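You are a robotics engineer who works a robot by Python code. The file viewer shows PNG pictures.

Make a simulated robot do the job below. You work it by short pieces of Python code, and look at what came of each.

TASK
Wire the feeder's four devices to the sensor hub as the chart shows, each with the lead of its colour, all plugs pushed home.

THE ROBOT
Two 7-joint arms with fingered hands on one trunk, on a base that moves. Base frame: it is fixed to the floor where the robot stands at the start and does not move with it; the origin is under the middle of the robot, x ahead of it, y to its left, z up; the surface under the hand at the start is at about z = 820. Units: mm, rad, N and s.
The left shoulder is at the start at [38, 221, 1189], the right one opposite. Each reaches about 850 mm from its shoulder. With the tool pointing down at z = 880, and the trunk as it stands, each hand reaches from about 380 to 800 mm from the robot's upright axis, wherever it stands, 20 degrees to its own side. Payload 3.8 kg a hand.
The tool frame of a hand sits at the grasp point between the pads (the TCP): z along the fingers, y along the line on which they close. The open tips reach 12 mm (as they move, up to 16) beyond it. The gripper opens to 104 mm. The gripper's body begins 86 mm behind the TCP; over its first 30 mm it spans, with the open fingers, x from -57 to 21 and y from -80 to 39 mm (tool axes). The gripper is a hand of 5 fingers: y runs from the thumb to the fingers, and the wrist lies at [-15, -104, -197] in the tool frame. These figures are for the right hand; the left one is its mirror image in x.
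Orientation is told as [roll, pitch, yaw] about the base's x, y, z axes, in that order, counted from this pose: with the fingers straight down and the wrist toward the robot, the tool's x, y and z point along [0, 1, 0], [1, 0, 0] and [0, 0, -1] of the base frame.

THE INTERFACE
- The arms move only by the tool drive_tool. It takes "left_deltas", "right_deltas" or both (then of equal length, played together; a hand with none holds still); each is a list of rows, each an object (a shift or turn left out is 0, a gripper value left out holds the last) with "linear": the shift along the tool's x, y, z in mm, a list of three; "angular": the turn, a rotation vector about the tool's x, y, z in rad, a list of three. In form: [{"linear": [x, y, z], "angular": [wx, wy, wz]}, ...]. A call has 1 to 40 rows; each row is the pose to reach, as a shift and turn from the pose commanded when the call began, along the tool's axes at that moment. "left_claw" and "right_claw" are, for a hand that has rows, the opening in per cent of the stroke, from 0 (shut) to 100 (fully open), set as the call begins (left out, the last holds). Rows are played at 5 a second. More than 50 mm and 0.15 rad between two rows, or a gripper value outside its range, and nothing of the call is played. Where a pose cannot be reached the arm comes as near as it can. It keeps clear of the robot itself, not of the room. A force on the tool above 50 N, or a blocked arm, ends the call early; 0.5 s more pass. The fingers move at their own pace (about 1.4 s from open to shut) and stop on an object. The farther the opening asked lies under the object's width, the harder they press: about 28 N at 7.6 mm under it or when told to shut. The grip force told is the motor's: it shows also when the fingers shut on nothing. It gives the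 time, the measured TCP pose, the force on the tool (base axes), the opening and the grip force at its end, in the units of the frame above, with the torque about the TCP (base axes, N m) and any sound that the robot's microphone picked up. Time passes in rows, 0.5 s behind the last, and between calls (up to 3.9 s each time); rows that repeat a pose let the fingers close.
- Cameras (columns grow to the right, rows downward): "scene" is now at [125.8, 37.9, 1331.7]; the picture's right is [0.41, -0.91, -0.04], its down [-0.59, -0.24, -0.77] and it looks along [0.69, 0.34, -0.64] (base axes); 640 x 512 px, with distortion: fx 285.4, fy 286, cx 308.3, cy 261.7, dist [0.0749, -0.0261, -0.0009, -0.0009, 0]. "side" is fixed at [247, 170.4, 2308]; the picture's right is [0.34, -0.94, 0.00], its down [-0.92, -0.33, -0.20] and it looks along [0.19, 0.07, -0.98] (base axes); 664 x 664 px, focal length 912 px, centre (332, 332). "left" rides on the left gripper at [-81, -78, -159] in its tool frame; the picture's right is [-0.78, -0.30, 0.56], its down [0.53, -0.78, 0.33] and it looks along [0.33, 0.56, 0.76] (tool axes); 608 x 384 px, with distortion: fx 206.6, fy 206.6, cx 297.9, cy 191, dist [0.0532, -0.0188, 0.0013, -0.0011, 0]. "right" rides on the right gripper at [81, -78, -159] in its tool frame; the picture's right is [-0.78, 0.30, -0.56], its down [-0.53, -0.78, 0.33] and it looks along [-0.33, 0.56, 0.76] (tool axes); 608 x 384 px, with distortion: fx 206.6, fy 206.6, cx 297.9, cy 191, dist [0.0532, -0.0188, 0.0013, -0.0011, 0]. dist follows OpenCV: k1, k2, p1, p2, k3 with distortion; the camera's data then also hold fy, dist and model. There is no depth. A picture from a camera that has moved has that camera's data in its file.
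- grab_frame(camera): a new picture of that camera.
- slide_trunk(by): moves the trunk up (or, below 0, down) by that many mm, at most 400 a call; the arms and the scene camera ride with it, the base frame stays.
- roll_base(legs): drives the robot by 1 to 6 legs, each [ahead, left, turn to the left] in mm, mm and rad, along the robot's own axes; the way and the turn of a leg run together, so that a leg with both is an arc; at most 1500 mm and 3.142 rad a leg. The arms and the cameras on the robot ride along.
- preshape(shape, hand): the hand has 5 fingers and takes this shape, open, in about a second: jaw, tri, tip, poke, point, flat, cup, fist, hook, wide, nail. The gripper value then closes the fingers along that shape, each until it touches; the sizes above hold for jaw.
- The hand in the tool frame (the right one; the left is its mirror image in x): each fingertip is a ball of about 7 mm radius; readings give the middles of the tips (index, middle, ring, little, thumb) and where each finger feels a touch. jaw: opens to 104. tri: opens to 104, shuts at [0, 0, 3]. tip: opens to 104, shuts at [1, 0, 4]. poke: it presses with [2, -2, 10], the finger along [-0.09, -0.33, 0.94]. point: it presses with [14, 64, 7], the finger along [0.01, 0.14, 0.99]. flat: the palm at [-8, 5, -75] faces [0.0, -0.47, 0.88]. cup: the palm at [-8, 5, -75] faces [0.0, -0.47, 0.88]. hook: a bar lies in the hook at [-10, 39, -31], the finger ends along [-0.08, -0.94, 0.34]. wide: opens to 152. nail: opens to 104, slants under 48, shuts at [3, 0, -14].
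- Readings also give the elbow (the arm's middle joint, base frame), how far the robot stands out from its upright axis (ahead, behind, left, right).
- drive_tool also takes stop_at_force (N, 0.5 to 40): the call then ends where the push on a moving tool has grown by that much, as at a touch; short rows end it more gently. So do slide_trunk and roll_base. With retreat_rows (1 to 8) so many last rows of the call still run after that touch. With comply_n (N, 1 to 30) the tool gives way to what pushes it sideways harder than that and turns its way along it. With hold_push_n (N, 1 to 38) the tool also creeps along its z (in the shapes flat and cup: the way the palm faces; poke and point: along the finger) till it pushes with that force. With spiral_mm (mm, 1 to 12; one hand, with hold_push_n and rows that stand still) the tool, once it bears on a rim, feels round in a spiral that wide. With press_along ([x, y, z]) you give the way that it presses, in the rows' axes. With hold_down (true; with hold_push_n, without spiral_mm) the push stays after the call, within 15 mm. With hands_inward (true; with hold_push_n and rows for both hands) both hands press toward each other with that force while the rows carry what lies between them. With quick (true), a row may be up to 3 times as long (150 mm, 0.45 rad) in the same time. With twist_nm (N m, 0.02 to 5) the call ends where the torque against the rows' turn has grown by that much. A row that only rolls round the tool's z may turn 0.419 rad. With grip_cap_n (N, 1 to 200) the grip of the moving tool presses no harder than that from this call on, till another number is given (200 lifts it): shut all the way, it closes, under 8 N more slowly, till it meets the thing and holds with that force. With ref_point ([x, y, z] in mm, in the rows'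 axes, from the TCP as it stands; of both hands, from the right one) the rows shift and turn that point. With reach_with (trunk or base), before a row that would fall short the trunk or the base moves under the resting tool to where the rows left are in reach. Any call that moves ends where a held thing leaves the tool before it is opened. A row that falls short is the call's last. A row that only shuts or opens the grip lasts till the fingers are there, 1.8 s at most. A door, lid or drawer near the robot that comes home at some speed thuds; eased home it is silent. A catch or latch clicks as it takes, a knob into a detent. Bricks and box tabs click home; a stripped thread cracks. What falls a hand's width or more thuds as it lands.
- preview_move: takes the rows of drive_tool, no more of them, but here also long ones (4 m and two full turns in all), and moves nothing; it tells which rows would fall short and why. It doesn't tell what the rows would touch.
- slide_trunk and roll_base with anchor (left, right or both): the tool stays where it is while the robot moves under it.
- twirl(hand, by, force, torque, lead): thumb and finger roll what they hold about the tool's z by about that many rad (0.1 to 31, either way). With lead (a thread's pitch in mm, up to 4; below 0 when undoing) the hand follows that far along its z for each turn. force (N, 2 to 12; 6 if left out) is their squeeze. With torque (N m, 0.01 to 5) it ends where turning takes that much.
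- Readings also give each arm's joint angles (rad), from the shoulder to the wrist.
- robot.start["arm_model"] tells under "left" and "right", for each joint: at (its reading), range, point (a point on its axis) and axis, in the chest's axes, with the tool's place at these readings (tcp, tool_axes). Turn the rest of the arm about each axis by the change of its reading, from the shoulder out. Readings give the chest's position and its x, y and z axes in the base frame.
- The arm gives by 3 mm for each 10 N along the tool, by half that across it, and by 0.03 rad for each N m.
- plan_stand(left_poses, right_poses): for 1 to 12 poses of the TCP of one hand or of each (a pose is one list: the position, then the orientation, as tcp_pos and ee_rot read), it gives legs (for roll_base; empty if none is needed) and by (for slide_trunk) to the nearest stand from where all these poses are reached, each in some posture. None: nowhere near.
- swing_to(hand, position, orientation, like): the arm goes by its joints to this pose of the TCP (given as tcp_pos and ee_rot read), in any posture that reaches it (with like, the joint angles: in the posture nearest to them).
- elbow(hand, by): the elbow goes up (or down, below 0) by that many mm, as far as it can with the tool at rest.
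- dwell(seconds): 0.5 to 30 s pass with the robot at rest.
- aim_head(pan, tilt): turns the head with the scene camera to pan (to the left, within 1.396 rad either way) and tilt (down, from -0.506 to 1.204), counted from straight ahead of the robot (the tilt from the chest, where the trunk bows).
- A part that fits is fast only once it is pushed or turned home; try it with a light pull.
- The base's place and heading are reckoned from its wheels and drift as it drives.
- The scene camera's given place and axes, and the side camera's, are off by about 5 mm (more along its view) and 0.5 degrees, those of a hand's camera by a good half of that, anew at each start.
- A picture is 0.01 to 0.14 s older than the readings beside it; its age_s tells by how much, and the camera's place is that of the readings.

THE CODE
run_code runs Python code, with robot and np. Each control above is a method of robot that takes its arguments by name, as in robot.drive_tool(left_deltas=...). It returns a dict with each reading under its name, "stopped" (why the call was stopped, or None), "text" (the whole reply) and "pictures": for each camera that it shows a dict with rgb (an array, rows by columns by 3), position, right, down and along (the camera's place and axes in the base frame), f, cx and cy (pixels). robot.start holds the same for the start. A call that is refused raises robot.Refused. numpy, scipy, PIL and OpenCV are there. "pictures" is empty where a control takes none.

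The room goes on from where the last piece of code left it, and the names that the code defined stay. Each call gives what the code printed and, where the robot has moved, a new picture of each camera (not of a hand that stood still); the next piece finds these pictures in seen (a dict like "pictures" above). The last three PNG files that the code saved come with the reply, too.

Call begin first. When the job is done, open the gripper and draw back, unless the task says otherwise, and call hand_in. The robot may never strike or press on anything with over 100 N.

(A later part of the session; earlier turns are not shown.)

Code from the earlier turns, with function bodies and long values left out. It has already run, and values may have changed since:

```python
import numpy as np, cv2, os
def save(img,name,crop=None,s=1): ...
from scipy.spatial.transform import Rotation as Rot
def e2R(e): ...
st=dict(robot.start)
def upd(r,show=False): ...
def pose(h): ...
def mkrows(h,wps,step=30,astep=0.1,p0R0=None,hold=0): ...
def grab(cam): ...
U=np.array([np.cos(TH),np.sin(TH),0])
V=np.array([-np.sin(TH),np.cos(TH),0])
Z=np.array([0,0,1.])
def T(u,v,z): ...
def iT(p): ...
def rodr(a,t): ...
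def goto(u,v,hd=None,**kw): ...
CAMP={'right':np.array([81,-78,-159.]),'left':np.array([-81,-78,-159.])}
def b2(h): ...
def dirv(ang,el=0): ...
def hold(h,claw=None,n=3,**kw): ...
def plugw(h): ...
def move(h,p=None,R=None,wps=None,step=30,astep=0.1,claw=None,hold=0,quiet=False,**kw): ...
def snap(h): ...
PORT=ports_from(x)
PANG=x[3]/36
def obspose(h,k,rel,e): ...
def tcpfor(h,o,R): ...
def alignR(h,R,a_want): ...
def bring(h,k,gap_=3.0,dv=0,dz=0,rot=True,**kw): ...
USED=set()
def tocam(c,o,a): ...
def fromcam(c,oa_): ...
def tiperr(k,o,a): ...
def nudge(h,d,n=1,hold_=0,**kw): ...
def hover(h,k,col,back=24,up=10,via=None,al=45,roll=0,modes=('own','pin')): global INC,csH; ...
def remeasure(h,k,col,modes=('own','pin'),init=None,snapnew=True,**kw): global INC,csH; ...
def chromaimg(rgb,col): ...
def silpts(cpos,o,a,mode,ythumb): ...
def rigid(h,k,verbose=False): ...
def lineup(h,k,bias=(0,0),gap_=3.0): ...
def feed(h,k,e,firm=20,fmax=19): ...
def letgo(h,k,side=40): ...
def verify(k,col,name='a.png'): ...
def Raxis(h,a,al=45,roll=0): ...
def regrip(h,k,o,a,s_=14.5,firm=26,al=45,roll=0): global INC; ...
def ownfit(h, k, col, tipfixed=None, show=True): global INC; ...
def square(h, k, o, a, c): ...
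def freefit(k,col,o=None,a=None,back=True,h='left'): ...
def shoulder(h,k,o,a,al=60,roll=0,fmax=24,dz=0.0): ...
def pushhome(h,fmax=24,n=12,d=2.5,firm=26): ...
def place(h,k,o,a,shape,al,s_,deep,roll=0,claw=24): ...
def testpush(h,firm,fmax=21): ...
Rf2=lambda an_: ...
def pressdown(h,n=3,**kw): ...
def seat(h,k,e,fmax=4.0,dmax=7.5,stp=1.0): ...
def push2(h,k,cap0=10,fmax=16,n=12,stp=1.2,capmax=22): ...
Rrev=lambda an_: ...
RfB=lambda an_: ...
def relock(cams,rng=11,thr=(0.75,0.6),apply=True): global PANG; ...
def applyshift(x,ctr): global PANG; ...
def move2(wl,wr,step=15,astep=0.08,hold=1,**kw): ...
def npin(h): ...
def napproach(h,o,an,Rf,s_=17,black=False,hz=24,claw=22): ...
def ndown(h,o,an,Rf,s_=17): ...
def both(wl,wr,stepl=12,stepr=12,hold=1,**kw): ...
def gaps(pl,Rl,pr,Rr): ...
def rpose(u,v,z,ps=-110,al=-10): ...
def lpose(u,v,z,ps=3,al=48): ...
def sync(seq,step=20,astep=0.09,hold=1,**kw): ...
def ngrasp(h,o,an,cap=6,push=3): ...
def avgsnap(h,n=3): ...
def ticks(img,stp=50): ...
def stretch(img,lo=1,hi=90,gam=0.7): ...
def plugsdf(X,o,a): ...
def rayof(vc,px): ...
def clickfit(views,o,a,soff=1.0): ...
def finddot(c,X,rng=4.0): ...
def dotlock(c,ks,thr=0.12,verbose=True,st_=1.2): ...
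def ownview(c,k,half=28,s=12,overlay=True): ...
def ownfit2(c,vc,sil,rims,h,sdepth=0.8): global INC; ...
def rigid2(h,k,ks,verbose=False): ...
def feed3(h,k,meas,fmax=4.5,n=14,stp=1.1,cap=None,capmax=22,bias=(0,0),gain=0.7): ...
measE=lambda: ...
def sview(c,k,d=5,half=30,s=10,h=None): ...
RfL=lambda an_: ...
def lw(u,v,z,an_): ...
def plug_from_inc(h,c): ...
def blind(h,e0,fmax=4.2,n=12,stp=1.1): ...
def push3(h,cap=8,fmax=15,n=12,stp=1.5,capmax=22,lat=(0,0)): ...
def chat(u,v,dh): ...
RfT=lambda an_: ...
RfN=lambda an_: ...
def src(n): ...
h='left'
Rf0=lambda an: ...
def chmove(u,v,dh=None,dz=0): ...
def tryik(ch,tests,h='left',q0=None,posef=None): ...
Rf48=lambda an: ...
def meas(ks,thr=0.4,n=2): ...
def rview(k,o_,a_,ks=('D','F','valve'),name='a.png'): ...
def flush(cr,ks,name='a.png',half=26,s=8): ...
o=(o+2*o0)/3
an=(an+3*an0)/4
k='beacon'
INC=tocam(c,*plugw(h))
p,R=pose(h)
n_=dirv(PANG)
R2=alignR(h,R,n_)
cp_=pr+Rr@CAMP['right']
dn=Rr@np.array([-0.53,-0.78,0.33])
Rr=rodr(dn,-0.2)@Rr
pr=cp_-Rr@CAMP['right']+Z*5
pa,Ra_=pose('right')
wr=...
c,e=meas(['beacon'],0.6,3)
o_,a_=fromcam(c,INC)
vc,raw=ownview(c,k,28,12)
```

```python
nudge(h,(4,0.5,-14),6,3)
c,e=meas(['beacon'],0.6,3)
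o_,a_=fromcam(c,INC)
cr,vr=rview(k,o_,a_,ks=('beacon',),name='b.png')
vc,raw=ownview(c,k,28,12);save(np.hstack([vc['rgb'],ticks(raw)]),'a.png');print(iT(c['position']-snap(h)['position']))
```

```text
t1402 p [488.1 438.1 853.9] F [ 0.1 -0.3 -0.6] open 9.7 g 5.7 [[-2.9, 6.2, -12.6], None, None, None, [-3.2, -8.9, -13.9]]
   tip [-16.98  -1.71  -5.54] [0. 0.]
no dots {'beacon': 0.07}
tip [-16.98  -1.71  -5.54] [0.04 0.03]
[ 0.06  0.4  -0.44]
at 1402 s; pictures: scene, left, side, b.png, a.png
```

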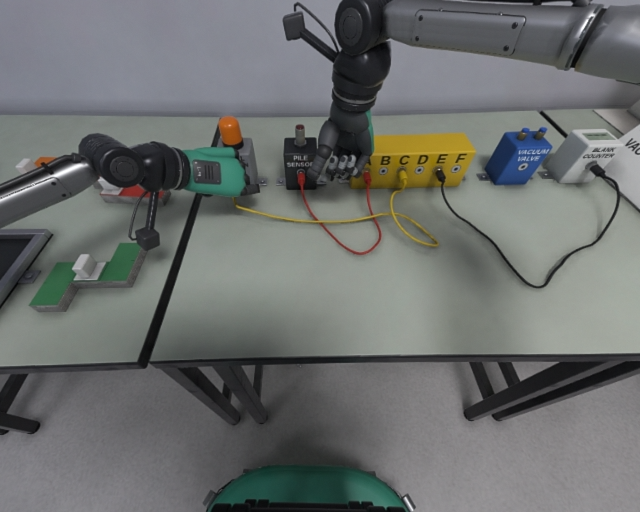

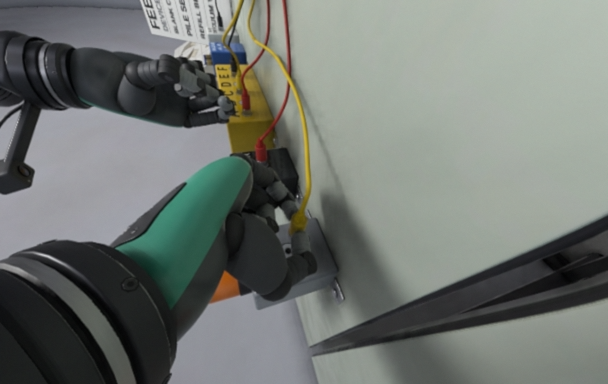

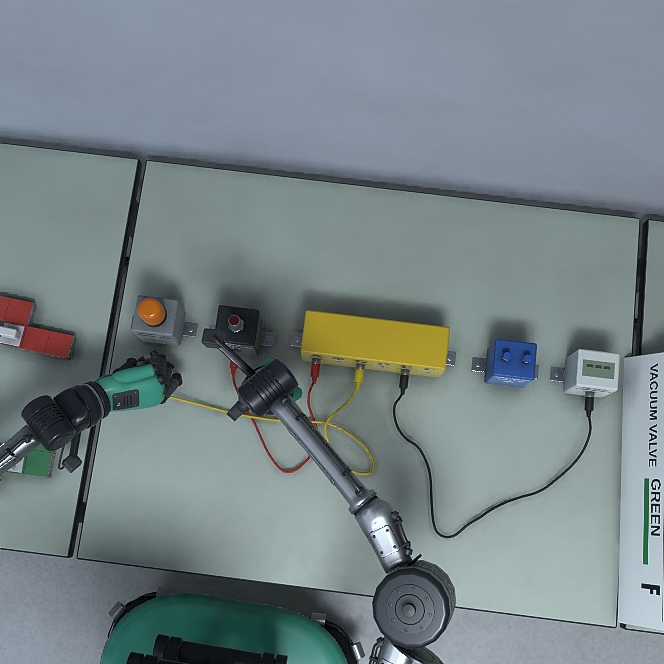

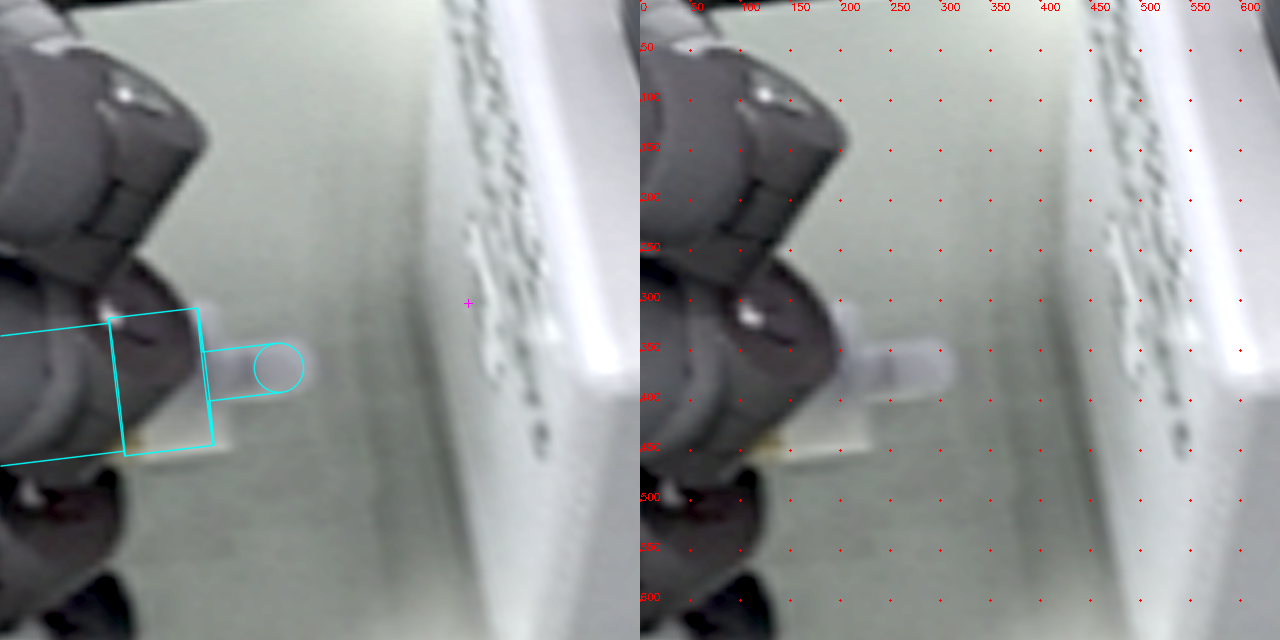

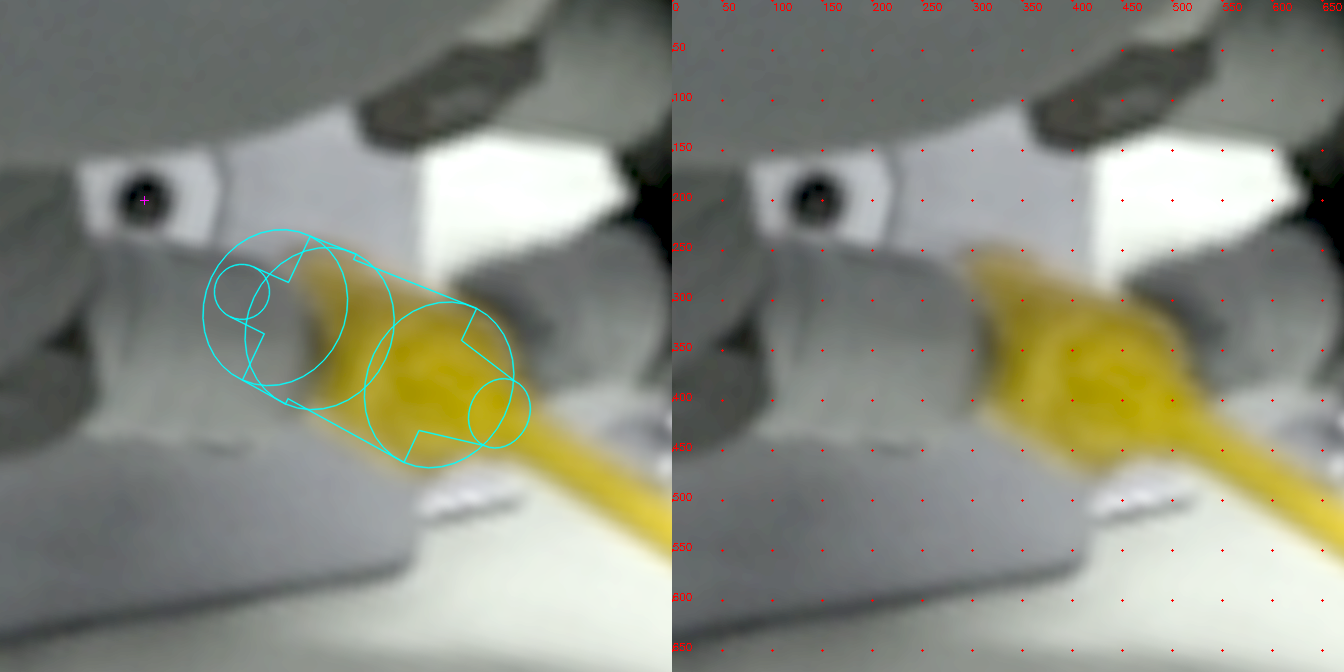

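```python
dlock=c['position']-snap(h)['position']
nudge(h,(13.5,1.9,5.7),6,3)
c=avgsnap(h,2);c['position']=c['position']+dlock;o_,a_=fromcam(c,INC);print(tiperr(k,o_,a_))
cr,vr=rview(k,o_,a_,ks=('beacon',),name='b.png')
vc,raw=ownview(c,k,28,12);save(np.hstack([vc['rgb'],ticks(raw)]),'a.png')
```

```text
t1404 p [501.8 442.2 859.7] F [ 0.  -0.1 -0.3] open 9.7 g 5.8 [[-1.8, 6.6, -12.4], None, None, None, [-3.0, -8.6, -13.5]]
(array([-2.33,  1.64,  1.51]), array([0.08, 0.05]))
no dots {'beacon': 0.14}
tip [-2.33  1.64  1.51] [0.08 0.05]
at 1404 s; pictures: scene, left, side, b.png, a.png
```

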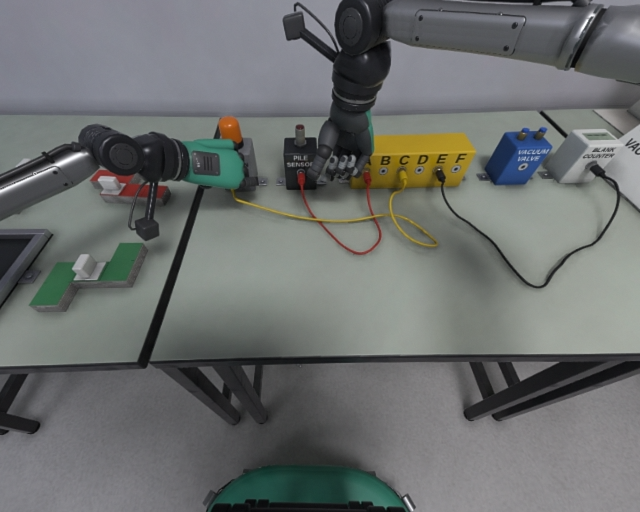

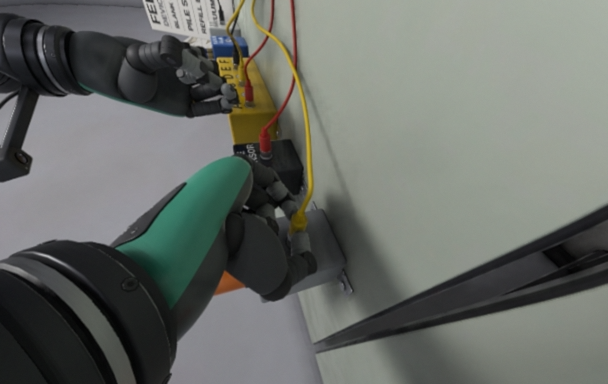

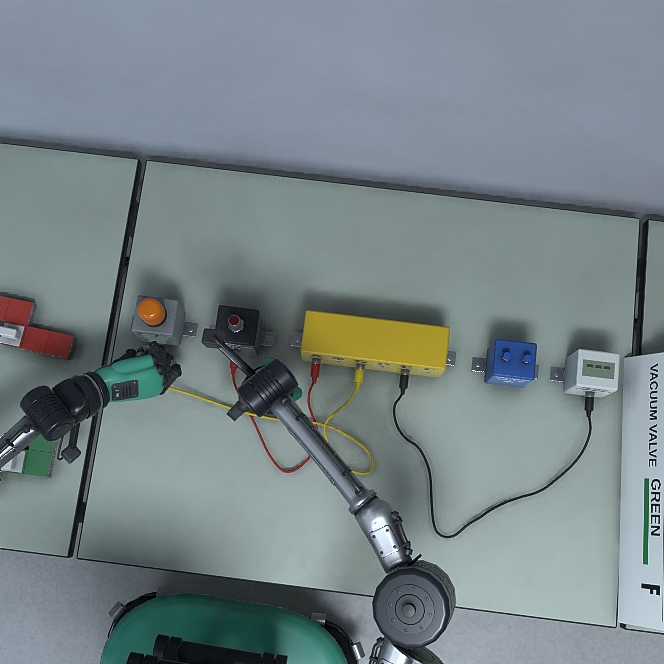

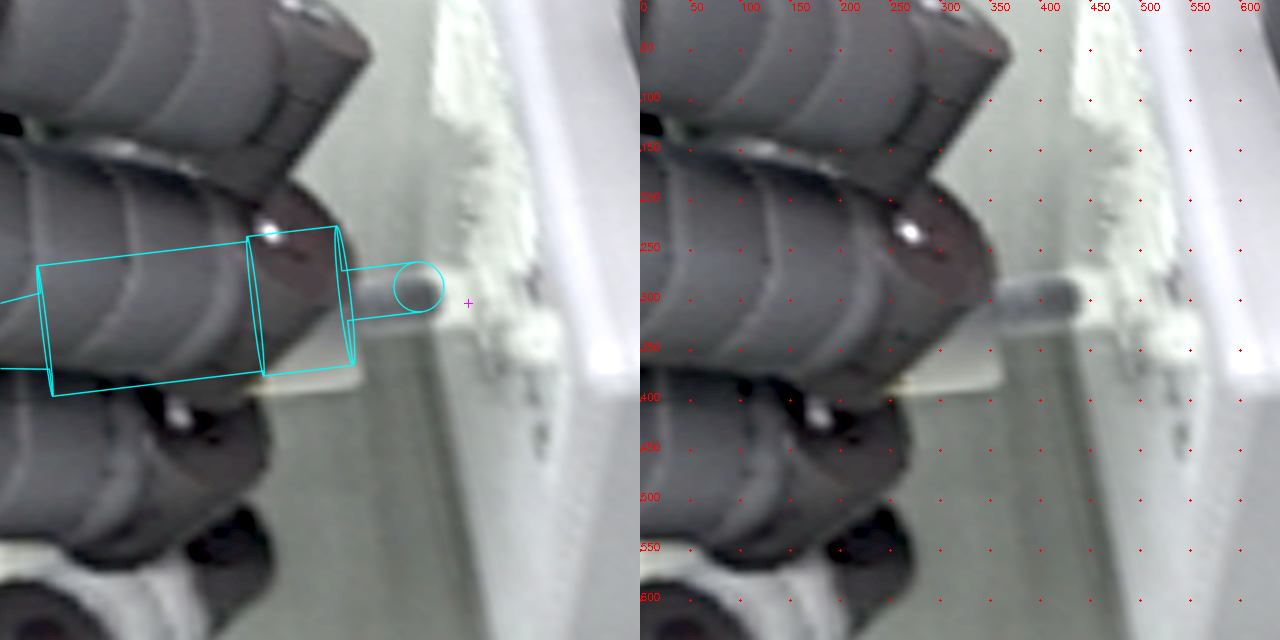

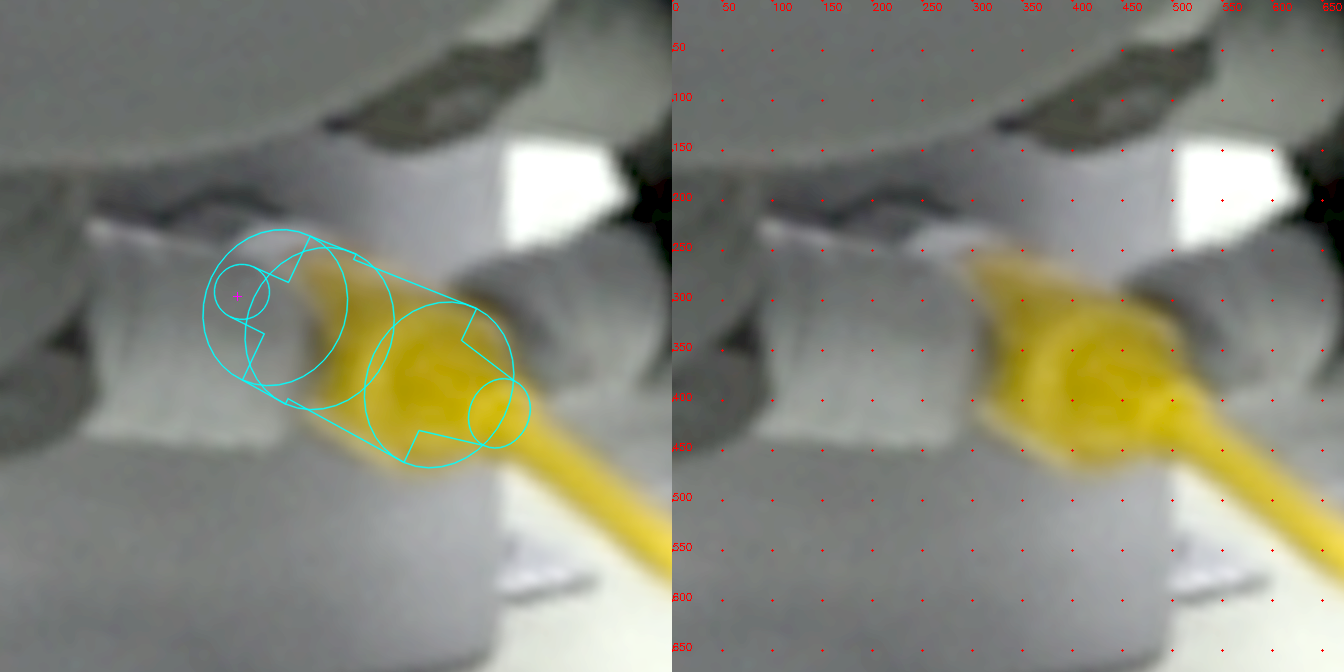

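```python
nudge(h,(0.5,-0.7,-0.4),1,2)
d,F=blind(h,-3.0,fmax=3.6,n=12)
c=avgsnap(h,2);c['position']=c['position']+dlock;o_,a_=fromcam(c,INC);print(tiperr(k,o_,a_))
cr,vr=rview(k,PORT[k]-dirv(PANG)*4,dirv(PANG),ks=('beacon',),name='b.png')
vc,raw=ownview(c,k,28,12);save(np.hstack([vc['rgb'],ticks(raw)]),'a.png')
```

```text
t1405 p [501.8 440.9 859.5] F [-0.3 -0.1  0.3] open 9.7 g 6.5 [[-1.9, 5.9, -11.8], None, None, None, [-3.2, -8.0, -13.9]]
  t1406 p [503.3 441.8 860.2] F [-0.4  0.2  0.2] open 9.7 g 5.6 [[-2.3, 6.4, -12.7], None, None, None, [-3.5, -8.1, -14.1]]
  t1406 p [506.2 441.7 858.1] F [ 0.1 -0.3 -0.3] open 9.7 g 5.4 [[-2.2, 6.1, -11.4], None, None, None, [-3.2, -8.2, -13.7]]
  t1407 p [506.4 441.7 857.7] F [-0.3 -0.2 -0.1] open 9.7 g 5.7 [[-2.2, 5.8, -12.6], None, None, None, [-2.9, -7.6, -14.5]]
  t1408 p [506.3 441.1 859.1] F [ 0.1  0.  -0.3] open 9.8 g 5.5 [[-2.9, 5.6, -13.1], None, None, None, [-1.6, -8.0, -12.6]]
  t1408 p [507.1 442.1 857.6] F [-1.3  0.1  0.4] open 9.5 g 5.3 [[-2.1, 6.1, -13.4], None, None, None, [-1.2, -8.4, -13.0]]
  t1409 p [509.8 442.4 857.6] F [-2.7  0.7 -0.3] open 9.4 g 12.1 [[-2.4, 6.6, -10.9], None, None, None, [-0.1, -8.1, -11.4]]
   contact at about 2.2
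  t1410 p [508.6 442.4 858.5] F [-3.5  1.  -0.3] open 8.7 g 12.4 [[-2.3, 5.7, -11.8], None, None, None, [-1.2, -8.2, -10.1]]
  t1411 p [509.1 441.1 858.3] F [-4.5  0.9 -0. ] open 8.7 g 12.0 [[-2.2, 6.4, -10.6], None, None, None, [-1.2, -8.5, -10.2]]
(array([ 3.31,  1.36, -0.1 ]), array([0.09, 0.08]))
right dots {'beacon': 0.63} [-0.1  0.1  0. ] res 0.00
tip [ 3.31  1.36 -0.1 ] [0.09 0.08]
at 1411 s; pictures: scene, left, side, b.png, a.png
```

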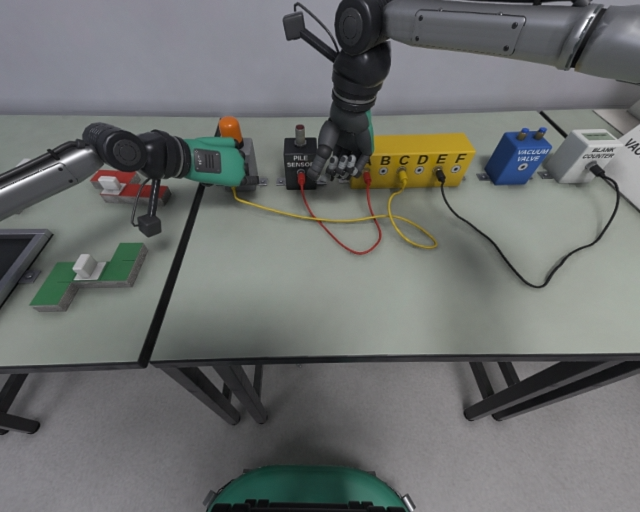

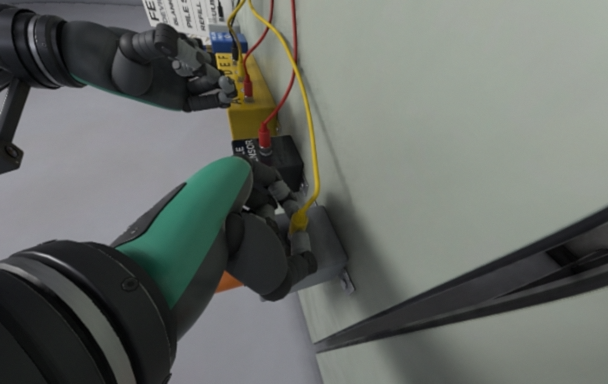

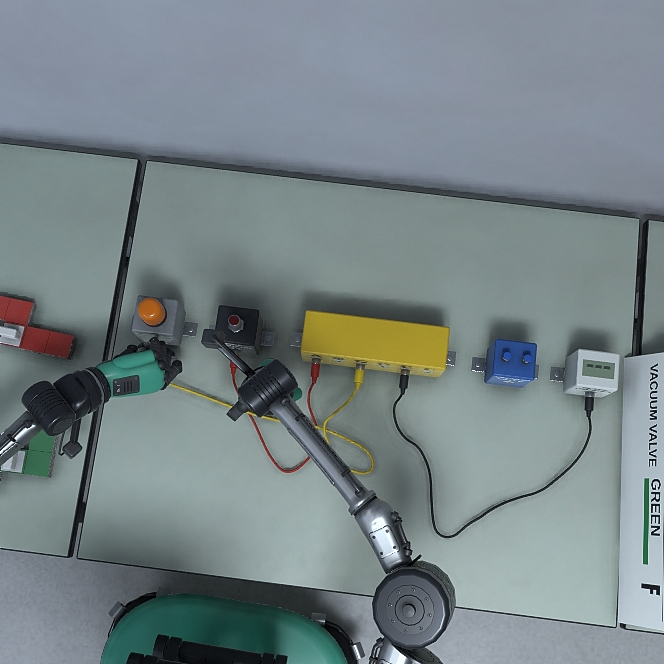

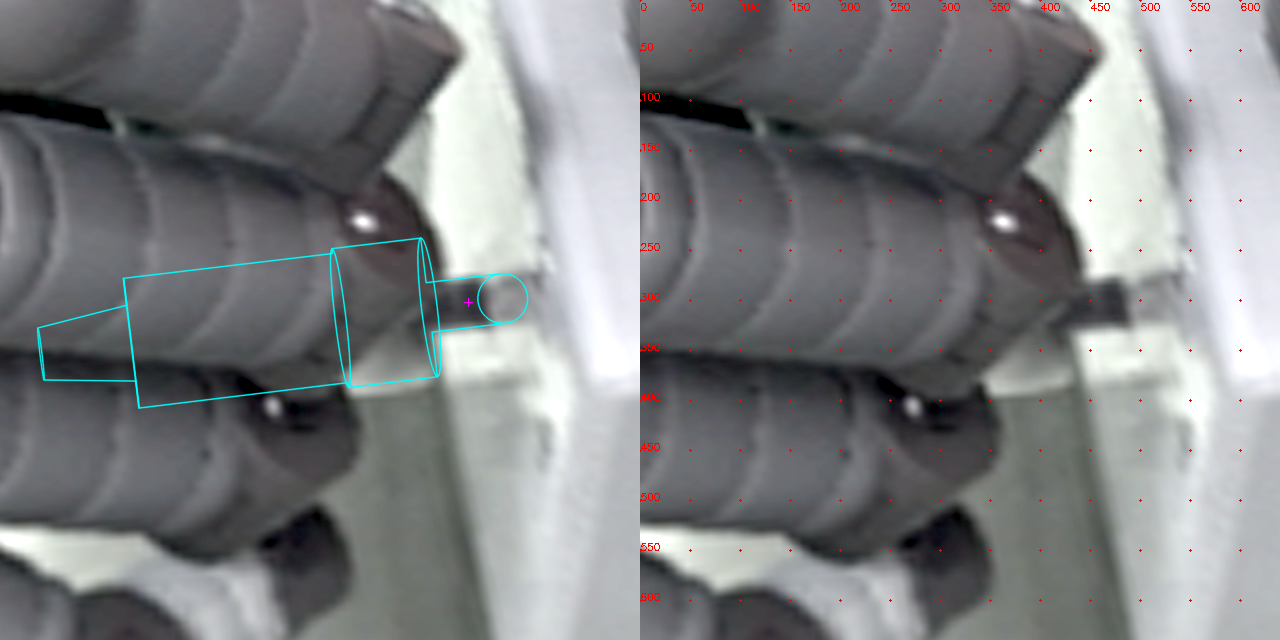

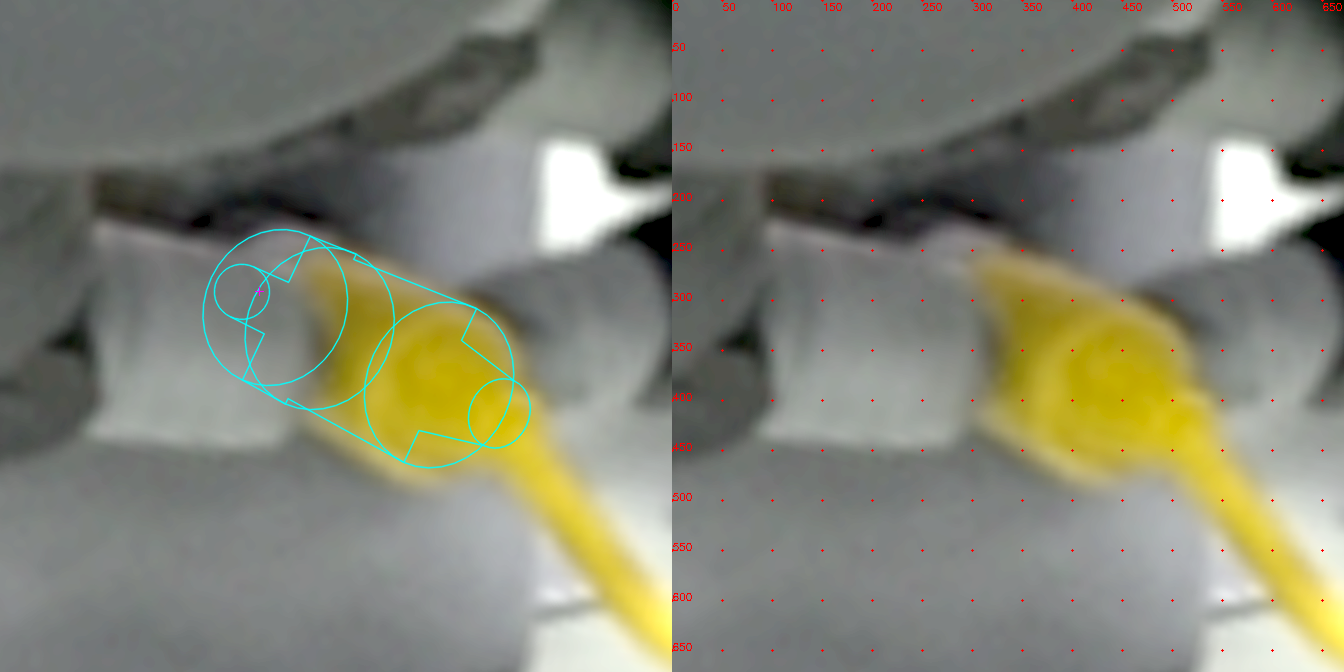

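```python
ok,F=push3(h,cap=14,fmax=15,n=10,stp=1.5,lat=(0.1,0.05))
cr,vr=rview(k,PORT[k]+dirv(PANG)*1.5,dirv(PANG),ks=(),name='b.png')
```

```text
t1412 p [510.5 441.6 858.4] F [-5.9  0.1 -0.2] open 8.8 g 11.7 [[-2.1, 6.4, -10.8], None, None, None, [-1.0, -8.0, -11.3]]
  t1412 p [511.3 442.6 857.3] F [-6.9  0.7 -0.8] open 8.8 g 12.5 [[-2.0, 6.4, -10.7], None, None, None, [-0.8, -8.1, -11.2]]
  t1413 p [511.6 442.7 857.7] F [-6.9  1.  -0.5] open 9.0 g 11.3 [[-3.3, 6.1, -12.4], None, None, None, [-1.4, -7.8, -10.8]]
  t1414 p [512.7 441.2 858.7] F [-8.6  1.3 -0.6] open 9.1 g 12.1 [[-2.8, 5.9, -12.7], None, None, None, [-0.5, -7.9, -9.6]]
  t1415 p [514.4 440.  859. ] F [-9.8  0.3 -0.4] open 9.4 g 17.6 [[-1.2, 5.0, -10.0], None, None, None, [-2.6, -8.5, -8.8]]
  t1415 p [514.7 439.9 859.2] F [-11.3   0.   -0.5] open 9.5 g 17.4 [[-0.7, 5.1, -11.4], None, None, None, [-2.9, -8.1, -9.2]]
  ! heard: snap
  t1416 p [516.8 441.4 859.4] F [-9.7 -0.4 -0.9] open 9.4 g 19.9 [[-0.2, 5.1, -9.8], None, None, None, [-3.0, -8.1, -9.7]]
 push3 snap True cap 20
no dots {}
at 1416 s; pictures: scene, left, side, b.png
```

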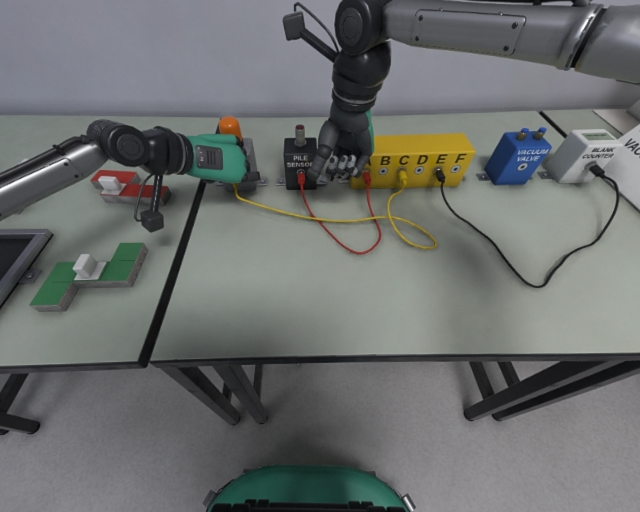

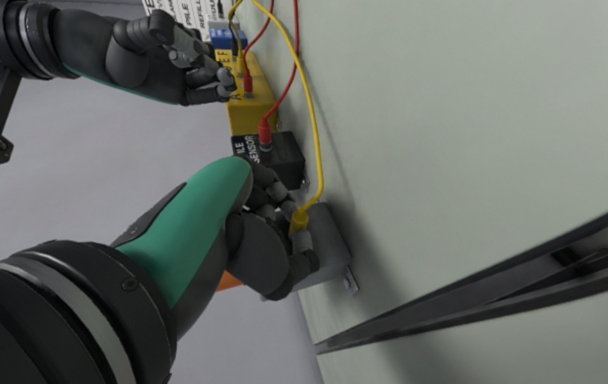

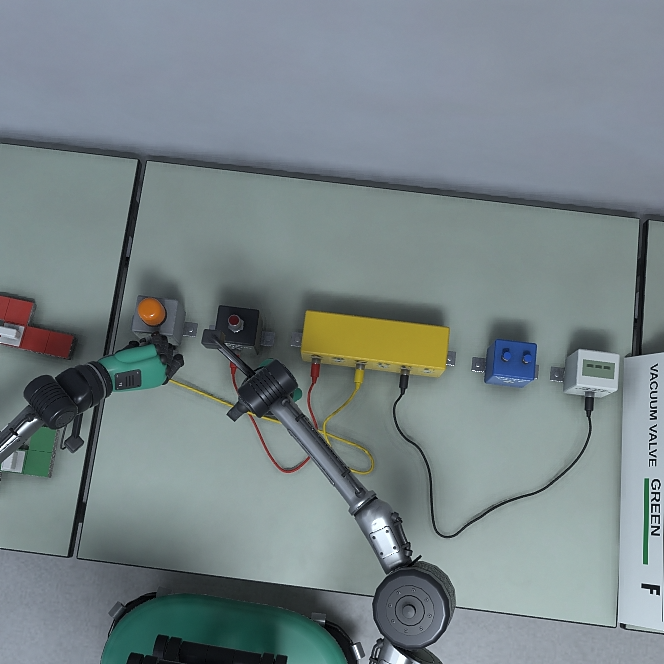

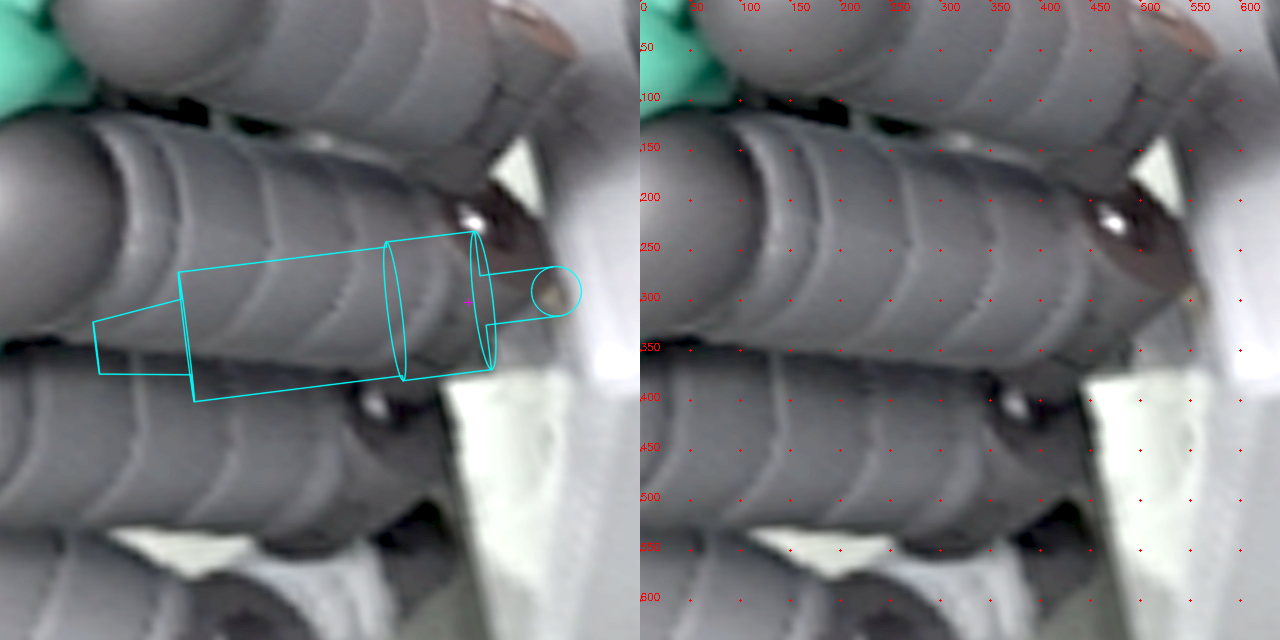

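```python
nudge(h,(0.7,0,0),1,2)
r,F=nudge(h,(-4.5,0,0),2,2)
for i in range(5):
    if F[0]>1.5:break
    r,F=nudge(h,(-1.2,0,0),1,2)
nudge(h,(0.8,0,0),1,1)
hold(h,26,6)
p,R=pose(h)
r=move(h,wps=[(p-U*7+Z*25,R),(p-U*40+Z*70+V*10,R),(p-U*70+Z*130+V*30,R)],step=7,hold=2,stop_at_force=6)
USED.add('beacon')
cr=avgsnap('right',3);cr['position']=cr['position']+T(-1.3,0,0)
flush(cr,['beacon','pile','A'])
```

```text
t1417 p [517.3 441.6 859.3] F [-9.2 -0.8 -1. ] open 9.4 g 20.2 [[-0.4, 4.6, -9.9], None, None, None, [-1.6, -7.7, -10.1]]
  t1418 p [517.8 442.2 858.5] F [-3.   0.3 -1. ] open 8.6 g 19.9 [[-0.6, 5.3, -9.3], None, None, None, [-0.7, -8.3, -9.9]]
  t1419 p [515.5 441.5 859.6] F [-0.9  1.3 -1.6] open 8.8 g 18.9 [[-0.6, 6.8, -10.2], None, None, None, [0.8, -7.6, -10.4]]
  t1420 p [516.4 443.4 858.7] F [-1.3  2.5 -2. ] open 7.8 g 20.1 [[-1.1, 6.5, -9.0], None, None, None, [2.1, -8.9, -10.0]]
  t1421 p [516.3 443.3 858.7] F [ 0.5  2.  -1.9] open 7.8 g 20.1 [[-0.8, 6.3, -9.1], None, None, None, [1.9, -8.0, -10.8]]
  t1421 p [515.2 441.7 858.8] F [ 2.6  1.5 -1.1] open 7.8 g 19.6 [[-0.5, 6.3, -9.4], None, None, None, [1.5, -8.2, -9.2]]
  t1422 p [515.2 441.7 858.8] F [ 4.7  0.6 -0.4] open 7.8 g 20.1 [[-0.1, 6.5, -9.0], None, None, None, [2.4, -8.6, -9.8]]
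L t1432 p [445.2 471.7 990. ] F [ 0.3  0.3 -0.8] open 27.2 g 0.0 elb [  54.  770. 1053.] q [ 1.39  1.15 -0.98  1.95  1.56 -0.84 -1.12]
at 1432 s; pictures: scene, left, side, a.png
```

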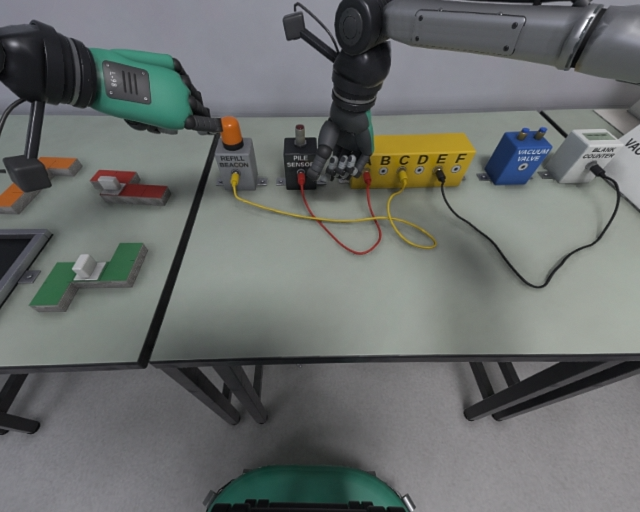

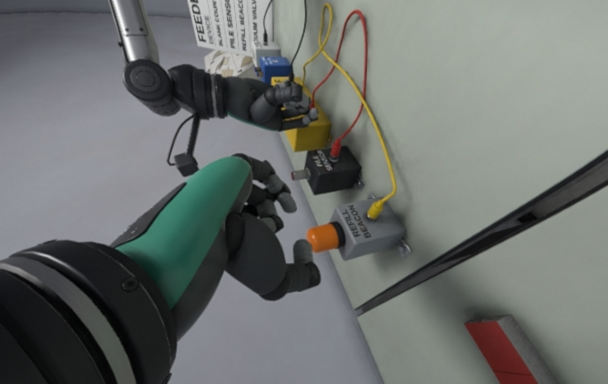

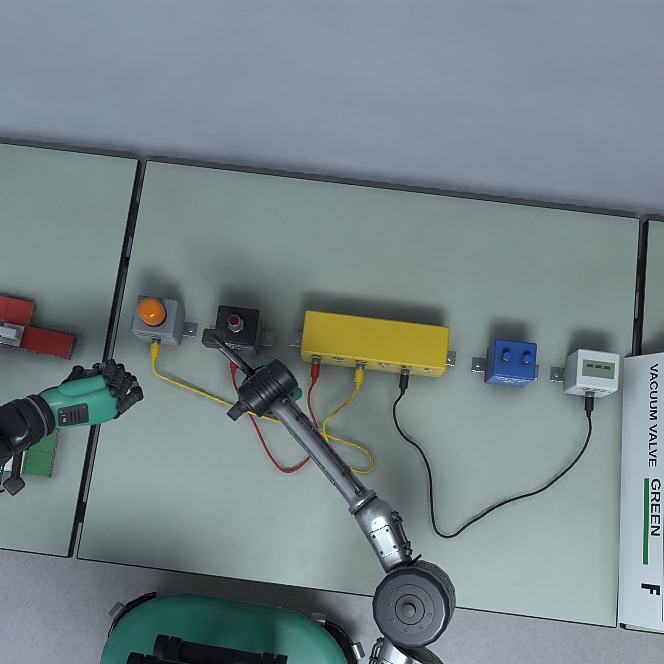

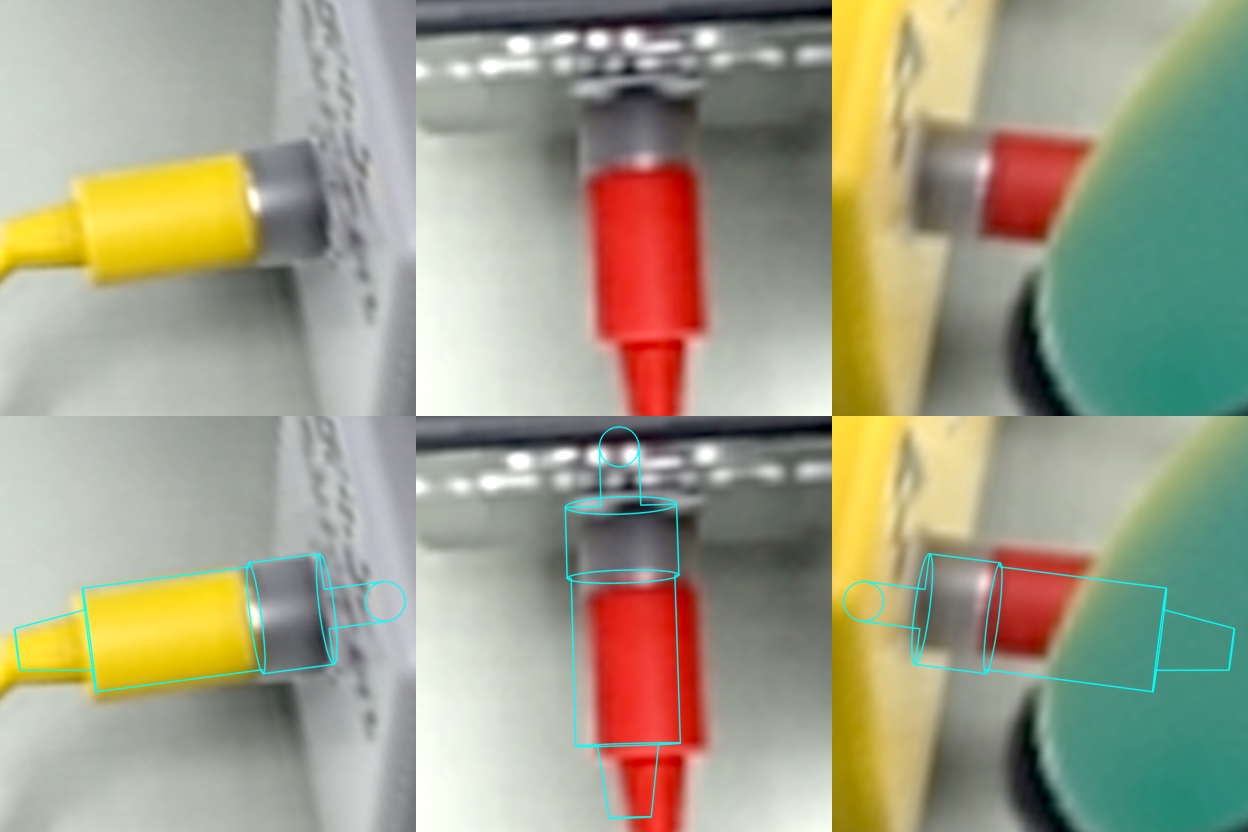

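```python
def brel(x,y,z):
    bx,by,bh=st['robot x, y, heading'];return np.array([bx,by,0])+rodr(Z,bh)@np.array([x,y,z],float)
def brot(e):
    return rodr(Z,st['robot x, y, heading'][2])@e2R(e)
def ibrel(p):
    bx,by,bh=st['robot x, y, heading'];return rodr(Z,-bh)@(np.array(p,float)-np.array([bx,by,0]))
pa,Ra_=pose('right')
r=move('right',wps=[(pa+Z*110-U*30,Ra_),(brel(480,-200,1100),brot([0,-0.5,0.2]))],step=35)
r=move('left',wps=[(brel(480,200,1100),brot([0,-0.5,-0.2]))],step=35)
goto(-560,280)
r=upd(robot.aim_head(pan=0,tilt=0.75))
print(st['stands out'],st['chest position'])
save(grab('scene')['rgb'],'a.png',s=2)
```

```text
R t1436 p [ 322.4   89.1 1100. ] F [-0.4 -0.4 -0.4] open 27.0 g 0.0 elb [ -35. -219. 1118.] q [ 2.42  1.49 -1.67  2.47  1.15 -1.09  0.94]
L t1439 p [ 323.3  489.2 1100.4] F [-0.2  0.7  0.4] open 27.2 g 0.1 elb [ -16.  795. 1091.] q [ 1.53  1.43 -0.76  2.46  1.13 -1.18  0.91]
  > stops so far: 1
base [-546.26  279.56    0.  ] 0.226
[512.0, 375.0, 577.0, 575.0] [-565.4, 160.1, 1096.4]
at 1443 s; pictures: scene, right, left, side, a.png
```

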